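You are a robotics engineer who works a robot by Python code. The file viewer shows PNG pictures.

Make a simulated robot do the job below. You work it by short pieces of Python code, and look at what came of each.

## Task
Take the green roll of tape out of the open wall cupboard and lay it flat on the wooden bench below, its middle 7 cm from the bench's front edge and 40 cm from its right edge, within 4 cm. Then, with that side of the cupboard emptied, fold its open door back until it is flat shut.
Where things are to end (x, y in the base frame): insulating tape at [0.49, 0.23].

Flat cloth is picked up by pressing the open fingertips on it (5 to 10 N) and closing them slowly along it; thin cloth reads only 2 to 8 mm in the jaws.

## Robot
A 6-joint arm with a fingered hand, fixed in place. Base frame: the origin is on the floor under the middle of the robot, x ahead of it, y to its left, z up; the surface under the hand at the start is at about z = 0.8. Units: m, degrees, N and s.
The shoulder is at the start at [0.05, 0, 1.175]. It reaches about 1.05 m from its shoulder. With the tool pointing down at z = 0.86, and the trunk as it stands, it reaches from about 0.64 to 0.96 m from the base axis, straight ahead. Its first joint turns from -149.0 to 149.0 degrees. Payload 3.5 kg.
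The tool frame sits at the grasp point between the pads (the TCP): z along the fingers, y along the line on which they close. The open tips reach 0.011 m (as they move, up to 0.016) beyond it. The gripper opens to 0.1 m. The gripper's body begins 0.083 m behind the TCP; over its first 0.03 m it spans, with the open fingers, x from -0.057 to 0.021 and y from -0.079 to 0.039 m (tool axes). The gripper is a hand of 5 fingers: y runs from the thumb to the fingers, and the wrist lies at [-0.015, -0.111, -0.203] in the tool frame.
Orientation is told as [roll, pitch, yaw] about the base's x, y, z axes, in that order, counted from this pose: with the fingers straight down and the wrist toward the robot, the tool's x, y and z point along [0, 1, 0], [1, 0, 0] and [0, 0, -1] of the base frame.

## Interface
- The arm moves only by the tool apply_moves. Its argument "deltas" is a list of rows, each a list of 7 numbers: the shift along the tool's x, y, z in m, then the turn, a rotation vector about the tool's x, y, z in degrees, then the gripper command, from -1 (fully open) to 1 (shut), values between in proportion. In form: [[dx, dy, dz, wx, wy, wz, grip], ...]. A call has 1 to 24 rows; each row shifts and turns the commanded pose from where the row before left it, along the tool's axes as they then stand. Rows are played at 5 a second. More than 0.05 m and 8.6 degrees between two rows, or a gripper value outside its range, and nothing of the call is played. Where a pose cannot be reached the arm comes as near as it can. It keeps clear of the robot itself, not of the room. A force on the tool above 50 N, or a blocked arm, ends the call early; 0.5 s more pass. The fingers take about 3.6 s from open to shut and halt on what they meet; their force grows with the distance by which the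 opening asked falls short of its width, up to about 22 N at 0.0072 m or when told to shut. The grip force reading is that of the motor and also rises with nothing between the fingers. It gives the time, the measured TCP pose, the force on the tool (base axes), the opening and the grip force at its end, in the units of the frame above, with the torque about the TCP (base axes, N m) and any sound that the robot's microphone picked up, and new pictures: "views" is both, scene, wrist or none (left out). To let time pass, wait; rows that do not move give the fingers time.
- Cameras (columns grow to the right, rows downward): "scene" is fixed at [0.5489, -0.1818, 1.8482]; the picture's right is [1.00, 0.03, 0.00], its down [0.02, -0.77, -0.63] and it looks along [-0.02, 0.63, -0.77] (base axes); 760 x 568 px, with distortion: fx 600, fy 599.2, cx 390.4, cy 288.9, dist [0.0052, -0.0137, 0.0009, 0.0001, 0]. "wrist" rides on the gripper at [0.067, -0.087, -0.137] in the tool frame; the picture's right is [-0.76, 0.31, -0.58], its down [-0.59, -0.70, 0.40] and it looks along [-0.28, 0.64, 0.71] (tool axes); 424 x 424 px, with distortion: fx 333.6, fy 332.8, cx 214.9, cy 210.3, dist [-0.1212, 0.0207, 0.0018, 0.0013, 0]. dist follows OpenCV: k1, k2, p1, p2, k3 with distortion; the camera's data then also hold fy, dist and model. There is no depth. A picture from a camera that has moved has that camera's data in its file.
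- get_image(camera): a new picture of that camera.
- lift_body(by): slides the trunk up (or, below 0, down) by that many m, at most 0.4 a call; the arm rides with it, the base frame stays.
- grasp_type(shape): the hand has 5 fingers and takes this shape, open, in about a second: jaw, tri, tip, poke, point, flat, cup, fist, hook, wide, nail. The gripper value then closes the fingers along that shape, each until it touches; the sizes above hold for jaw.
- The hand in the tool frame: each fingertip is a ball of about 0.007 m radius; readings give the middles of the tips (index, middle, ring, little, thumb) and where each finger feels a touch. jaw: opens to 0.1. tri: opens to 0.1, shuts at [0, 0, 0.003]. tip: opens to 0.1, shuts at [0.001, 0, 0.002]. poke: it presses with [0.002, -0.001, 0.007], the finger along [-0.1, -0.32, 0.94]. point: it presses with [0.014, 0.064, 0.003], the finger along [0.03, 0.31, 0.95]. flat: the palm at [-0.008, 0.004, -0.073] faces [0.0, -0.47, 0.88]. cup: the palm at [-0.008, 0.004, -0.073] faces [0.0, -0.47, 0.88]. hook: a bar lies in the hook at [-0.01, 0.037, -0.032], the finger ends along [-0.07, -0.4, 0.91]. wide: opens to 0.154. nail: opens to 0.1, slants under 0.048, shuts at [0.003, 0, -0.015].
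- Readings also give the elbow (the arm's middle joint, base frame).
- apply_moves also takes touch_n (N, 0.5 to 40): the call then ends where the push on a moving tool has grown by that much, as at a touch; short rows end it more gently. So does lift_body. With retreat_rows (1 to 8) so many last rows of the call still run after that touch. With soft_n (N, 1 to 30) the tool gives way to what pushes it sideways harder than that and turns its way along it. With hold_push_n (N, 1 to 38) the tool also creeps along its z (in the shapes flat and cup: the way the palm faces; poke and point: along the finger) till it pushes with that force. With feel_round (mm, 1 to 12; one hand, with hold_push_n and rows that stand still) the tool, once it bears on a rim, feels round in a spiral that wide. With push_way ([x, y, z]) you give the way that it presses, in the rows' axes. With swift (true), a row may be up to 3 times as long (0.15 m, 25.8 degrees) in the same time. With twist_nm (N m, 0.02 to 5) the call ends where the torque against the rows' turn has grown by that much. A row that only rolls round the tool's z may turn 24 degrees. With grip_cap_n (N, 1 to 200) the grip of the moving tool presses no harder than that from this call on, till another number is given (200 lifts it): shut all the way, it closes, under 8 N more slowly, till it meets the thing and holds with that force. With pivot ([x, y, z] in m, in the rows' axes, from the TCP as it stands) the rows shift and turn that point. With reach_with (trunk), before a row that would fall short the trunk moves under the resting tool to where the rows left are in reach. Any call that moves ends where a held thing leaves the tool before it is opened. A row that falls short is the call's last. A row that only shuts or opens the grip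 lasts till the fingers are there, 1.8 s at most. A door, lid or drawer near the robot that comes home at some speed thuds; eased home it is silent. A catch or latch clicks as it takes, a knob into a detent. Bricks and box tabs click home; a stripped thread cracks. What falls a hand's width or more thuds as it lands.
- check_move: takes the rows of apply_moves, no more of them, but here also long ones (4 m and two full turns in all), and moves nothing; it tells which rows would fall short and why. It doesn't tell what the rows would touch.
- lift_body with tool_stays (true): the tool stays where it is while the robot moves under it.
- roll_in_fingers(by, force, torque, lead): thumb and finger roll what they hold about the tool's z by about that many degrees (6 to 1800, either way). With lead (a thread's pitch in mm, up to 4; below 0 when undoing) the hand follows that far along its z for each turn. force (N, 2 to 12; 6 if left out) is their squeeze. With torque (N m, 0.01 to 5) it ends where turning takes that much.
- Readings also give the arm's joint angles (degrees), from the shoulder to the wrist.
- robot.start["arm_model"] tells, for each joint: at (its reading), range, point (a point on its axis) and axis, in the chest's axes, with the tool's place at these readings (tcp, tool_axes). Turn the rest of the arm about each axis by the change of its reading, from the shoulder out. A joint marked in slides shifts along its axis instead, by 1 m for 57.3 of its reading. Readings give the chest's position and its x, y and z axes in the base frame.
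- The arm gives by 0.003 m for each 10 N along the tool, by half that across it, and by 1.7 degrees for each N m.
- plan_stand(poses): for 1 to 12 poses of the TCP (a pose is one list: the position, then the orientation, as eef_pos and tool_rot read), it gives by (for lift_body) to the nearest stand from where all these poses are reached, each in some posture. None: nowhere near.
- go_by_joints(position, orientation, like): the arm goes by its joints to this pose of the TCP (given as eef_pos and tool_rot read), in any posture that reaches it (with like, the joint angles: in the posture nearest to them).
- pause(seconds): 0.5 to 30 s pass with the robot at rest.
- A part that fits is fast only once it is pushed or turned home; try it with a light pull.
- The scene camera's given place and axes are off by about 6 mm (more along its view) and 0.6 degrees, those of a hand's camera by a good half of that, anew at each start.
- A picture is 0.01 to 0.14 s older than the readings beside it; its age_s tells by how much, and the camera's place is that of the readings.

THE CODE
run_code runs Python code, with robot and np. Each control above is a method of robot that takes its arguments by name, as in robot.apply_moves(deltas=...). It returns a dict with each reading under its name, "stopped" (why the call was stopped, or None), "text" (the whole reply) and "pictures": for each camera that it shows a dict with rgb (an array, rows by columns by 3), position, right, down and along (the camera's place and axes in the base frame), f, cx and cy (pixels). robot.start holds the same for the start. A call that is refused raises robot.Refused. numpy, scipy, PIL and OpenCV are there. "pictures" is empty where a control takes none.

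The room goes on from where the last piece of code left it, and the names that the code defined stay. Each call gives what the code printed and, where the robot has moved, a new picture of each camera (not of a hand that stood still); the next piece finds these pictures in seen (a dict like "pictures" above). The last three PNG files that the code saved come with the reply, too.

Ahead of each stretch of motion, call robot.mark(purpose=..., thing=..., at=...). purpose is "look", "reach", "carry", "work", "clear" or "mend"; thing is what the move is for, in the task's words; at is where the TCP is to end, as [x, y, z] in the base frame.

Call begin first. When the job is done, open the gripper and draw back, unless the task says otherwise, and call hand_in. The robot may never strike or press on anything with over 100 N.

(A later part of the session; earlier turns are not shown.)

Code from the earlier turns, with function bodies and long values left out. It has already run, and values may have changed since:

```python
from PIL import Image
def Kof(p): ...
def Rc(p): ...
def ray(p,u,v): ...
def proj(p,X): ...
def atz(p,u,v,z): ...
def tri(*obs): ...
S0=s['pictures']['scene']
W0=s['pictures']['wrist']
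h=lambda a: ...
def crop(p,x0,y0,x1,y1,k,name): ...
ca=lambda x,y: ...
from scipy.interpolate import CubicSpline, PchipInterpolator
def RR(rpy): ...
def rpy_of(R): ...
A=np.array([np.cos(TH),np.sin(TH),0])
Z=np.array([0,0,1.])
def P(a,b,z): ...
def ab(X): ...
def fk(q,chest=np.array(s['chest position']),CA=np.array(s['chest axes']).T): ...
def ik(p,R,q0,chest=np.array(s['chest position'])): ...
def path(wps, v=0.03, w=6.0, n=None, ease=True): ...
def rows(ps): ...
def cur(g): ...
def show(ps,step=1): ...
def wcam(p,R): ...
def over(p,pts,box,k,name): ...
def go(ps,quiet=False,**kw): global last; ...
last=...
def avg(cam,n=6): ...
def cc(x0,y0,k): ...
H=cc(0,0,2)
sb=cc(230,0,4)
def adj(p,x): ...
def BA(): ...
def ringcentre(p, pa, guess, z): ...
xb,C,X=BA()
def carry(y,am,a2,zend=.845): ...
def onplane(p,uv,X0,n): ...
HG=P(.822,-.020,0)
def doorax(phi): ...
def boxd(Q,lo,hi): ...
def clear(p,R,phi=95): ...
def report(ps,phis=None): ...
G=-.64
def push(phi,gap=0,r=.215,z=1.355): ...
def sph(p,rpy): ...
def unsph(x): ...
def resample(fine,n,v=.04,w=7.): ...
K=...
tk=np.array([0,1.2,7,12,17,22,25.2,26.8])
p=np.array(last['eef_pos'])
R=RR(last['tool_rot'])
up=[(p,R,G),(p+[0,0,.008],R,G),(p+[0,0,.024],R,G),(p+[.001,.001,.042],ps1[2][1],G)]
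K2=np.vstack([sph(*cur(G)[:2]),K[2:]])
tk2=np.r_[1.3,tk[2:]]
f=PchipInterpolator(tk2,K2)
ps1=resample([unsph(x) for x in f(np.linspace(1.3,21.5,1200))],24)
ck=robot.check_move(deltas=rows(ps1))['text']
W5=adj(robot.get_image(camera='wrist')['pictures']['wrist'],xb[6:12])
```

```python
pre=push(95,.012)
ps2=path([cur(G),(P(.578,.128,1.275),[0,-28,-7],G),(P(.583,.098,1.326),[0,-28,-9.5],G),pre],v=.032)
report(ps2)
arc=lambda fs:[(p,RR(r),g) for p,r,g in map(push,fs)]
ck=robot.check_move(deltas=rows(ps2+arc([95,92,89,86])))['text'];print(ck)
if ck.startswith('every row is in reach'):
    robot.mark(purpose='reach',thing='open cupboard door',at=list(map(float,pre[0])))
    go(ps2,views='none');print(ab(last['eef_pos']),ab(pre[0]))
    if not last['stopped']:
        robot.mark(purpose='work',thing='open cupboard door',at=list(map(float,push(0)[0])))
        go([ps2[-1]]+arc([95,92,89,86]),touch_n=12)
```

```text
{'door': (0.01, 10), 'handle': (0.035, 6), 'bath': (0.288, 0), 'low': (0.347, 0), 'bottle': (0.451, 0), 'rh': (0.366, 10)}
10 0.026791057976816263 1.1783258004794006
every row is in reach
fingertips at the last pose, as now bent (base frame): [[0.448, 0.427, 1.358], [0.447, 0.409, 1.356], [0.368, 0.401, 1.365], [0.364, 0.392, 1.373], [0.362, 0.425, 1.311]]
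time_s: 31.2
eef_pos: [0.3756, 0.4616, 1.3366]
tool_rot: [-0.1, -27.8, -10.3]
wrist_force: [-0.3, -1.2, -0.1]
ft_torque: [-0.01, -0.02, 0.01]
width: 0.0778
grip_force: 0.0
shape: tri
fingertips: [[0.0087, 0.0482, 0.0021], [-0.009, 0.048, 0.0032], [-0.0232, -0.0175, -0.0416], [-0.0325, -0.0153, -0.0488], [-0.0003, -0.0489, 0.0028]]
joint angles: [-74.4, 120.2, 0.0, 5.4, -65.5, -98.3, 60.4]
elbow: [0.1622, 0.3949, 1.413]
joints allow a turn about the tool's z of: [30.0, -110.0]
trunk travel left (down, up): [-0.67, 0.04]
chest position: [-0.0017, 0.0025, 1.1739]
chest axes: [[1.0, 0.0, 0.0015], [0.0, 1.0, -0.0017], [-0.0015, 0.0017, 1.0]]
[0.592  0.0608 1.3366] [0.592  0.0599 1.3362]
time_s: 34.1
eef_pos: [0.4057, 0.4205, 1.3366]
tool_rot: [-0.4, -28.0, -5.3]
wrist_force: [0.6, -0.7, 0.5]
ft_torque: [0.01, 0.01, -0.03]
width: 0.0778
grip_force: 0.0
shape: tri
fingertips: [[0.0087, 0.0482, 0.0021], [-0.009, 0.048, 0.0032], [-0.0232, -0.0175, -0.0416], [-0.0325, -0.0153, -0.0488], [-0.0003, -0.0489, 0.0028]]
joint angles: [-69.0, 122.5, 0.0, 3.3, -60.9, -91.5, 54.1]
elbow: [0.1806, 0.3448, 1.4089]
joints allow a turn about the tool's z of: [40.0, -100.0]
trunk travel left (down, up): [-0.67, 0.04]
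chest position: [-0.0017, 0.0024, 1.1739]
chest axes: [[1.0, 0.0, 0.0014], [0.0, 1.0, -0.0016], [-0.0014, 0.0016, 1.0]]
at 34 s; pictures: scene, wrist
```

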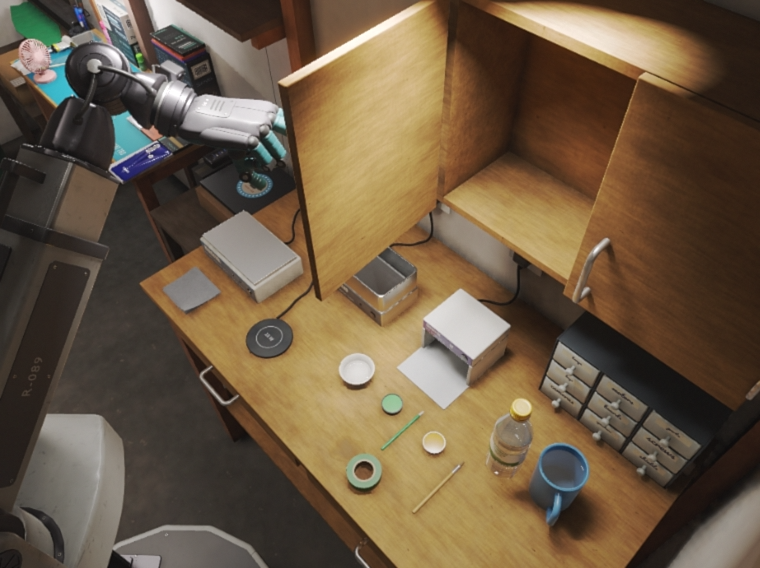

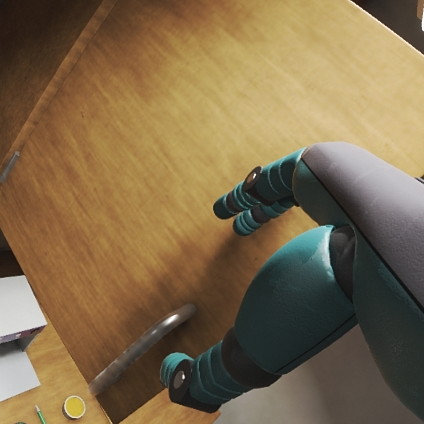

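```python
Sa=C['S']
def dang(uv,z):
    q=ab(atz(Sa,*uv,z)-HG);return np.degrees(np.arctan2(-q[0],-q[1])),np.hypot(q[0],q[1])
print('before',dang(sb(93,265),1.498),'now',dang((279.5,80.5),1.498))
n=24;um=(np.arange(n)+.5)/n;sp=np.minimum(1,np.minimum(um/.15+.3,(1-um)/.35+.2));u=np.r_[0,np.cumsum(sp)]/sp.sum()
fs=86-u*(86-11);pa=arc(fs);report(pa,fs)
ck=robot.check_move(deltas=rows(pa))['text'];print(ck)
if ck.startswith('every row is in reach'):
    robot.mark(purpose='work',thing='open cupboard door',at=list(map(float,push(0)[0])))
    go(pa);print(ab(last['eef_pos']),ab(pa[-1][0]))
```

```text
before (np.float64(95.0898623371061), np.float64(0.2670613682243476)) now (np.float64(85.98979990150669), np.float64(0.26333965625143196))
{'door': (-0.002, 24), 'handle': (0.037, 0), 'bath': (0.432, 0), 'low': (0.475, 12), 'bottle': (0.297, 24), 'rh': (0.095, 24)}
24 0.014468210080568361 2.1215498028458852
every row is in reach
fingertips at the last pose, as now bent (base frame): [[0.696, 0.395, 1.358], [0.708, 0.381, 1.356], [0.655, 0.321, 1.366], [0.658, 0.312, 1.373], [0.634, 0.335, 1.312]]
time_s: 39.2
eef_pos: [0.6688, 0.3605, 1.3379]
tool_rot: [-0.1, -27.9, 38.0]
wrist_force: [-0.5, -0.5, -0.3]
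ft_torque: [0.01, 0.01, 0.03]
width: 0.0778
grip_force: 0.2
shape: tri
fingertips: [[0.0087, 0.0482, 0.0021], [-0.009, 0.048, 0.0032], [-0.0232, -0.0175, -0.0416], [-0.0325, -0.0153, -0.0488], [-0.0003, -0.0489, 0.0028]]
joint angles: [-25.6, 118.8, 0.0, 7.0, 13.8, -55.3, -13.3]
elbow: [0.45, 0.1884, 1.4174]
joints allow a turn about the tool's z of: [130.0, -120.0]
trunk travel left (down, up): [-0.67, 0.04]
chest position: [-0.0008, 0.0018, 1.1749]
chest axes: [[1.0, 0.0, 0.0007], [0.0, 1.0, -0.0012], [-0.0007, 0.0012, 1.0]]
[ 0.7278 -0.218   1.3379] [ 0.7306 -0.2154  1.3362]
at 39 s; pictures: scene, wrist
```

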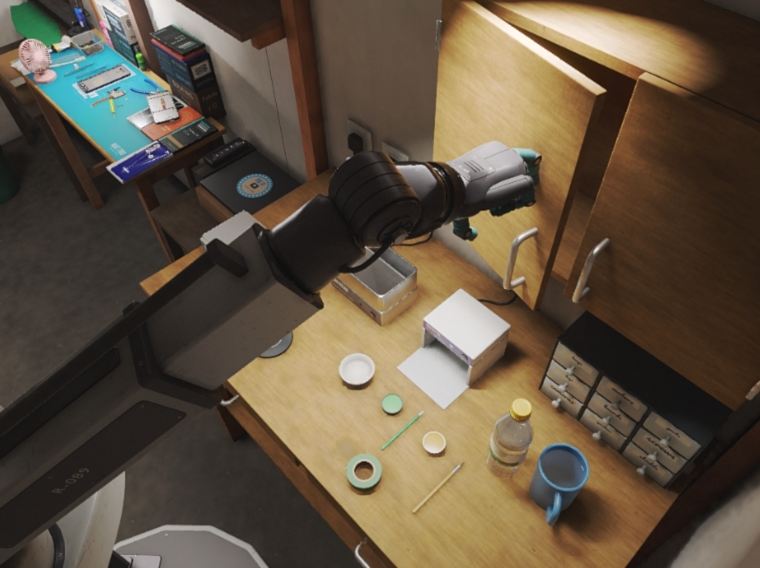

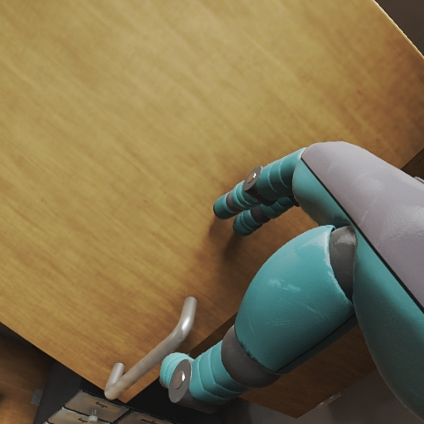

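```python
print(dang((597,96),1.498))
fs=[11,9.8,8.5,7.2,6,5,4,3.2,2.5,1.9,1.3,.8,.3,-.2,-.7,-1.2,-1.7,-2.2,-2.7]
pa=arc(fs)
robot.mark(purpose='work',thing='open cupboard door',at=list(map(float,push(0)[0])))
go(pa,touch_n=5)
p=np.array(last['eef_pos']);R=RR(last['tool_rot']);print(ab(p+np.array(last['fingertips'])@R.T))
crop(last['pictures']['scene'],500,30,720,330,4,'a.png')
```

```text
(np.float64(11.288004950165918), np.float64(0.26940904971987195))
time_s: 43.6
eef_pos: [0.7089, 0.3851, 1.3378]
tool_rot: [-0.2, -27.7, 46.1]
wrist_force: [-3.1, -2.6, 0.0]
ft_torque: [0.06, -0.03, 0.01]
width: 0.0755
grip_force: 0.1
shape: tri
fingertips: [[0.0092, 0.047, 0.002], [-0.0088, 0.0467, 0.0037], [-0.0232, -0.0175, -0.0416], [-0.0325, -0.0153, -0.0488], [-0.0003, -0.0489, 0.0028]]
touch: [[0.0045, 0.0539, 0.0062], [-0.0104, 0.0525, 0.0083], -, -, -]
joint angles: [-23.6, 116.3, 0.0, 10.0, 24.6, -56.0, -24.5]
elbow: [0.5048, 0.1996, 1.4201]
joints allow a turn about the tool's z of: [140.0, -90.0]
trunk travel left (down, up): [-0.67, 0.04]
chest position: [-0.001, 0.0013, 1.1749]
chest axes: [[1.0, 0.0, 0.001], [0.0, 1.0, -0.0009], [-0.001, 0.0009, 1.0]]
stopped in row 18: the force on the tool changed by as much as was asked; the commanded pose now lies on the row's line, as far along as the tool got
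[[ 0.8159 -0.219   1.3578]
 [ 0.8168 -0.2369  1.3563]
 [ 0.7392 -0.2527  1.3666]
 [ 0.7379 -0.262   1.374 ]
 [ 0.7316 -0.2301  1.3126]]
at 44 s; pictures: scene, wrist, a.png
```

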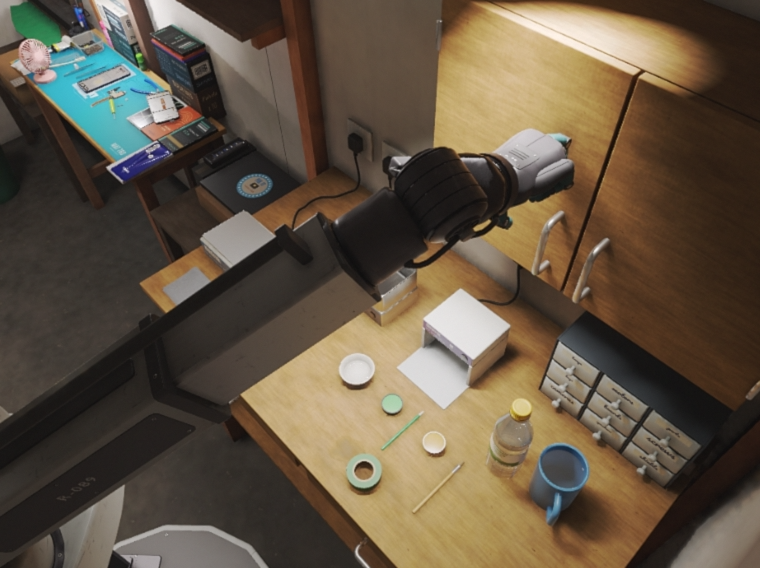

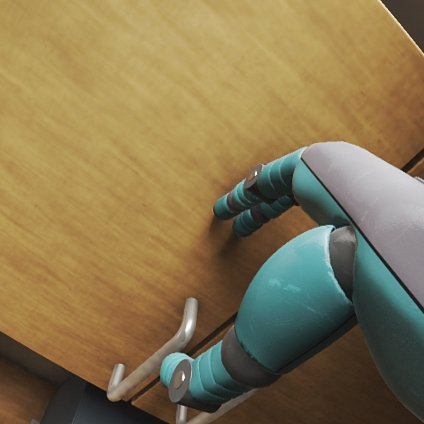

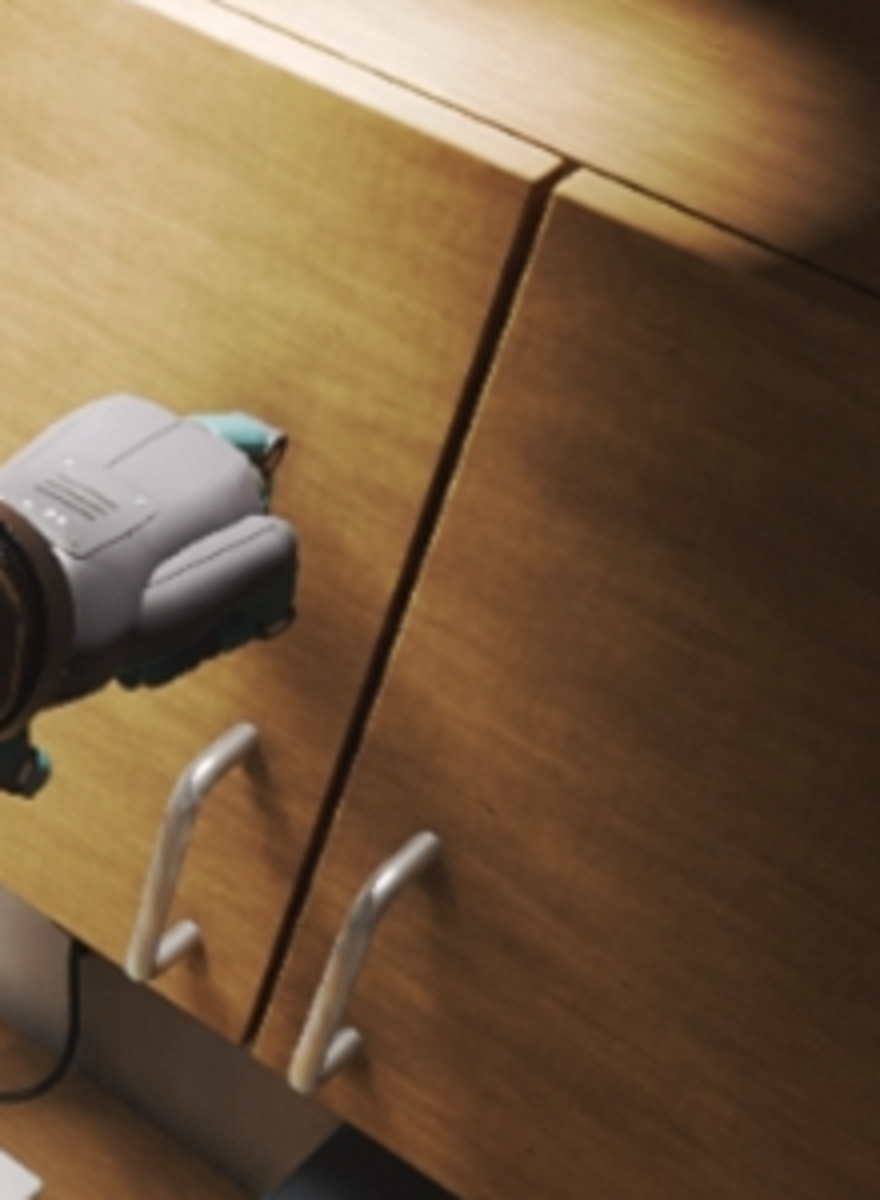

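```python
p=np.array(last['eef_pos']);R=RR(last['tool_rot'])
pb=[(p,R,G)]+[(p-A*d+Z*d*.1,R,g) for d,g in[(.008,G),(.028,G),(.055,-1),(.085,-1),(.11,-1),(.125,-1),(.13,-1)]]
ck=robot.check_move(deltas=rows(pb))['text'];print(ck)
if ck.startswith('every row is in reach'):
    robot.mark(purpose='clear',thing='cupboard door',at=list(map(float,pb[-1][0])))
    go(pb)
    SE=robot.get_image(camera='scene')['pictures']['scene']
    crop(SE,500,30,720,330,4,'a.png')
    Image.fromarray(np.hstack([S0['rgb'][200:568,130:620],SE['rgb'][200:568,130:620]])).resize((1470,552),Image.BICUBIC).save('b.png')
    q=atz(Sa,364,469.5,.819);print('tape',q,'front',ab(q)[0]-ab(atz(Sa,*H(785,1135),.8))[0],'right',ab(q)[1]-ab(atz(Sa,*H(1252,1135),.8))[1])
```

```text
every row is in reach
fingertips at the last pose, as now bent (base frame): [[0.639, 0.329, 1.367], [0.654, 0.319, 1.368], [0.61, 0.253, 1.378], [0.615, 0.245, 1.385], [0.588, 0.264, 1.324]]
time_s: 45.8
eef_pos: [0.6182, 0.2945, 1.3494]
tool_rot: [-0.4, -27.9, 46.2]
wrist_force: [-0.2, 0.6, 0.9]
ft_torque: [0.0, 0.01, 0.01]
width: 0.0985
grip_force: 0.0
shape: tri
fingertips: [[0.0071, 0.0549, -0.0002], [-0.0088, 0.0569, 0.0038], [-0.0232, -0.0175, -0.0416], [-0.0325, -0.0153, -0.0488], [0.0, -0.0581, 0.0032]]
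joint angles: [-17.8, 123.0, 0.0, 4.4, 28.3, -63.9, -26.3]
elbow: [0.4144, 0.1174, 1.4253]
joints allow a turn about the tool's z of: [130.0, -40.0]
trunk travel left (down, up): [-0.67, 0.04]
chest position: [-0.0009, 0.0015, 1.1749]
chest axes: [[1.0, 0.0, 0.0009], [0.0, 1.0, -0.001], [-0.0009, 0.001, 1.0]]
tape [0.4887 0.2245 0.819 ] front 0.07326055351344674 right 0.41145587192936983
at 46 s; pictures: scene, wrist, a.png, b.png
```

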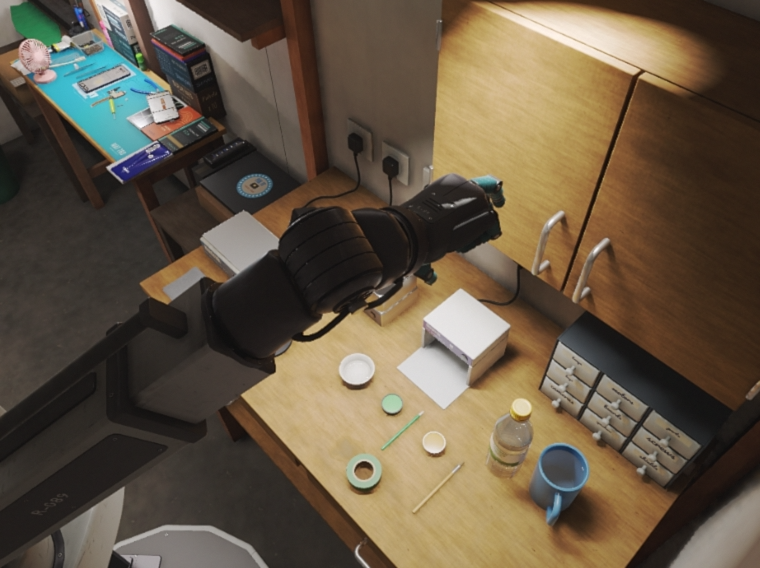

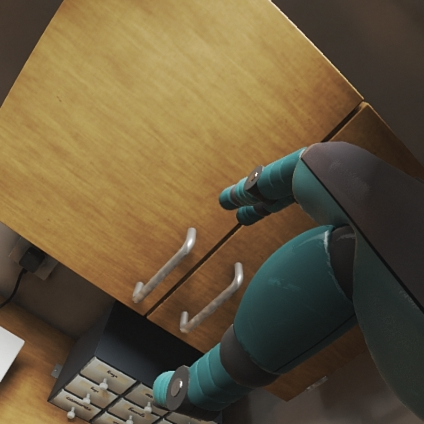

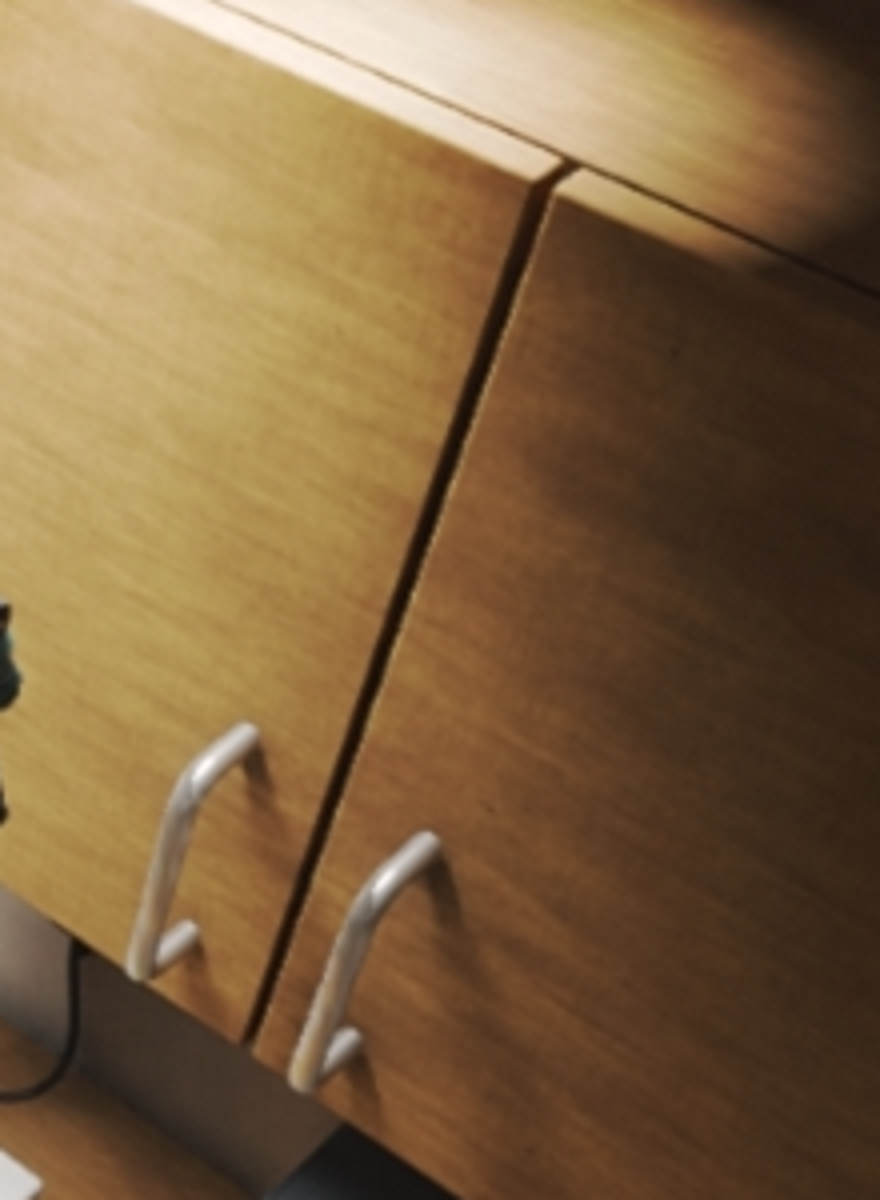

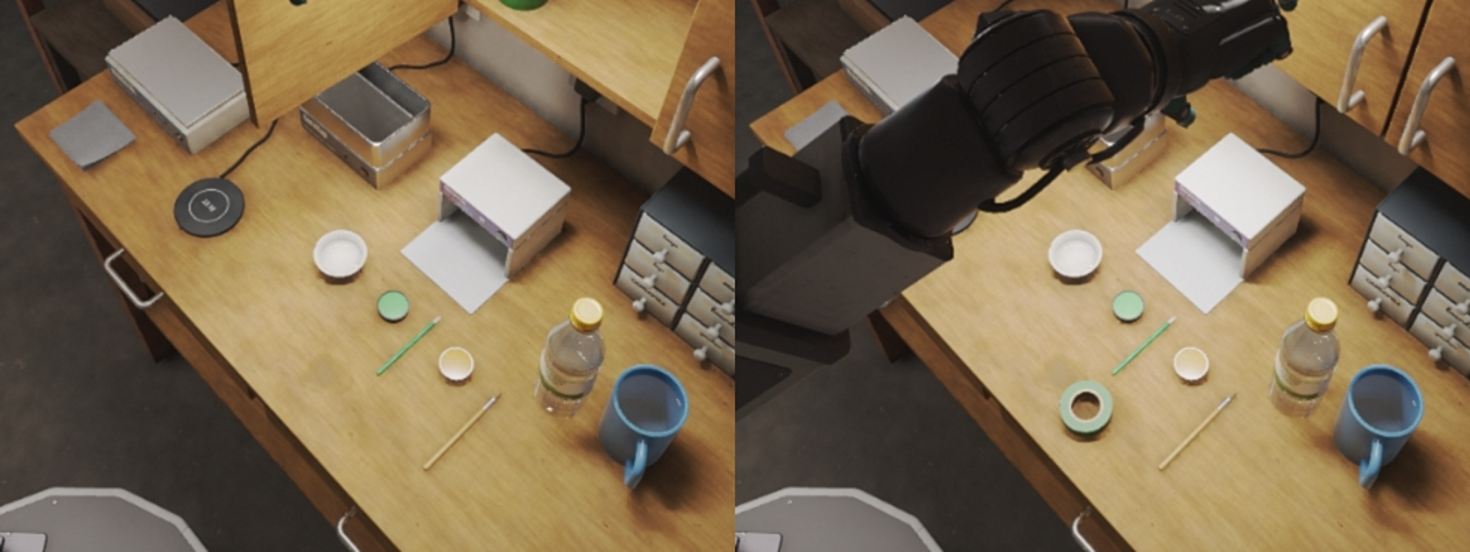

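Request:
hand_in()

```text
Handed in.
```

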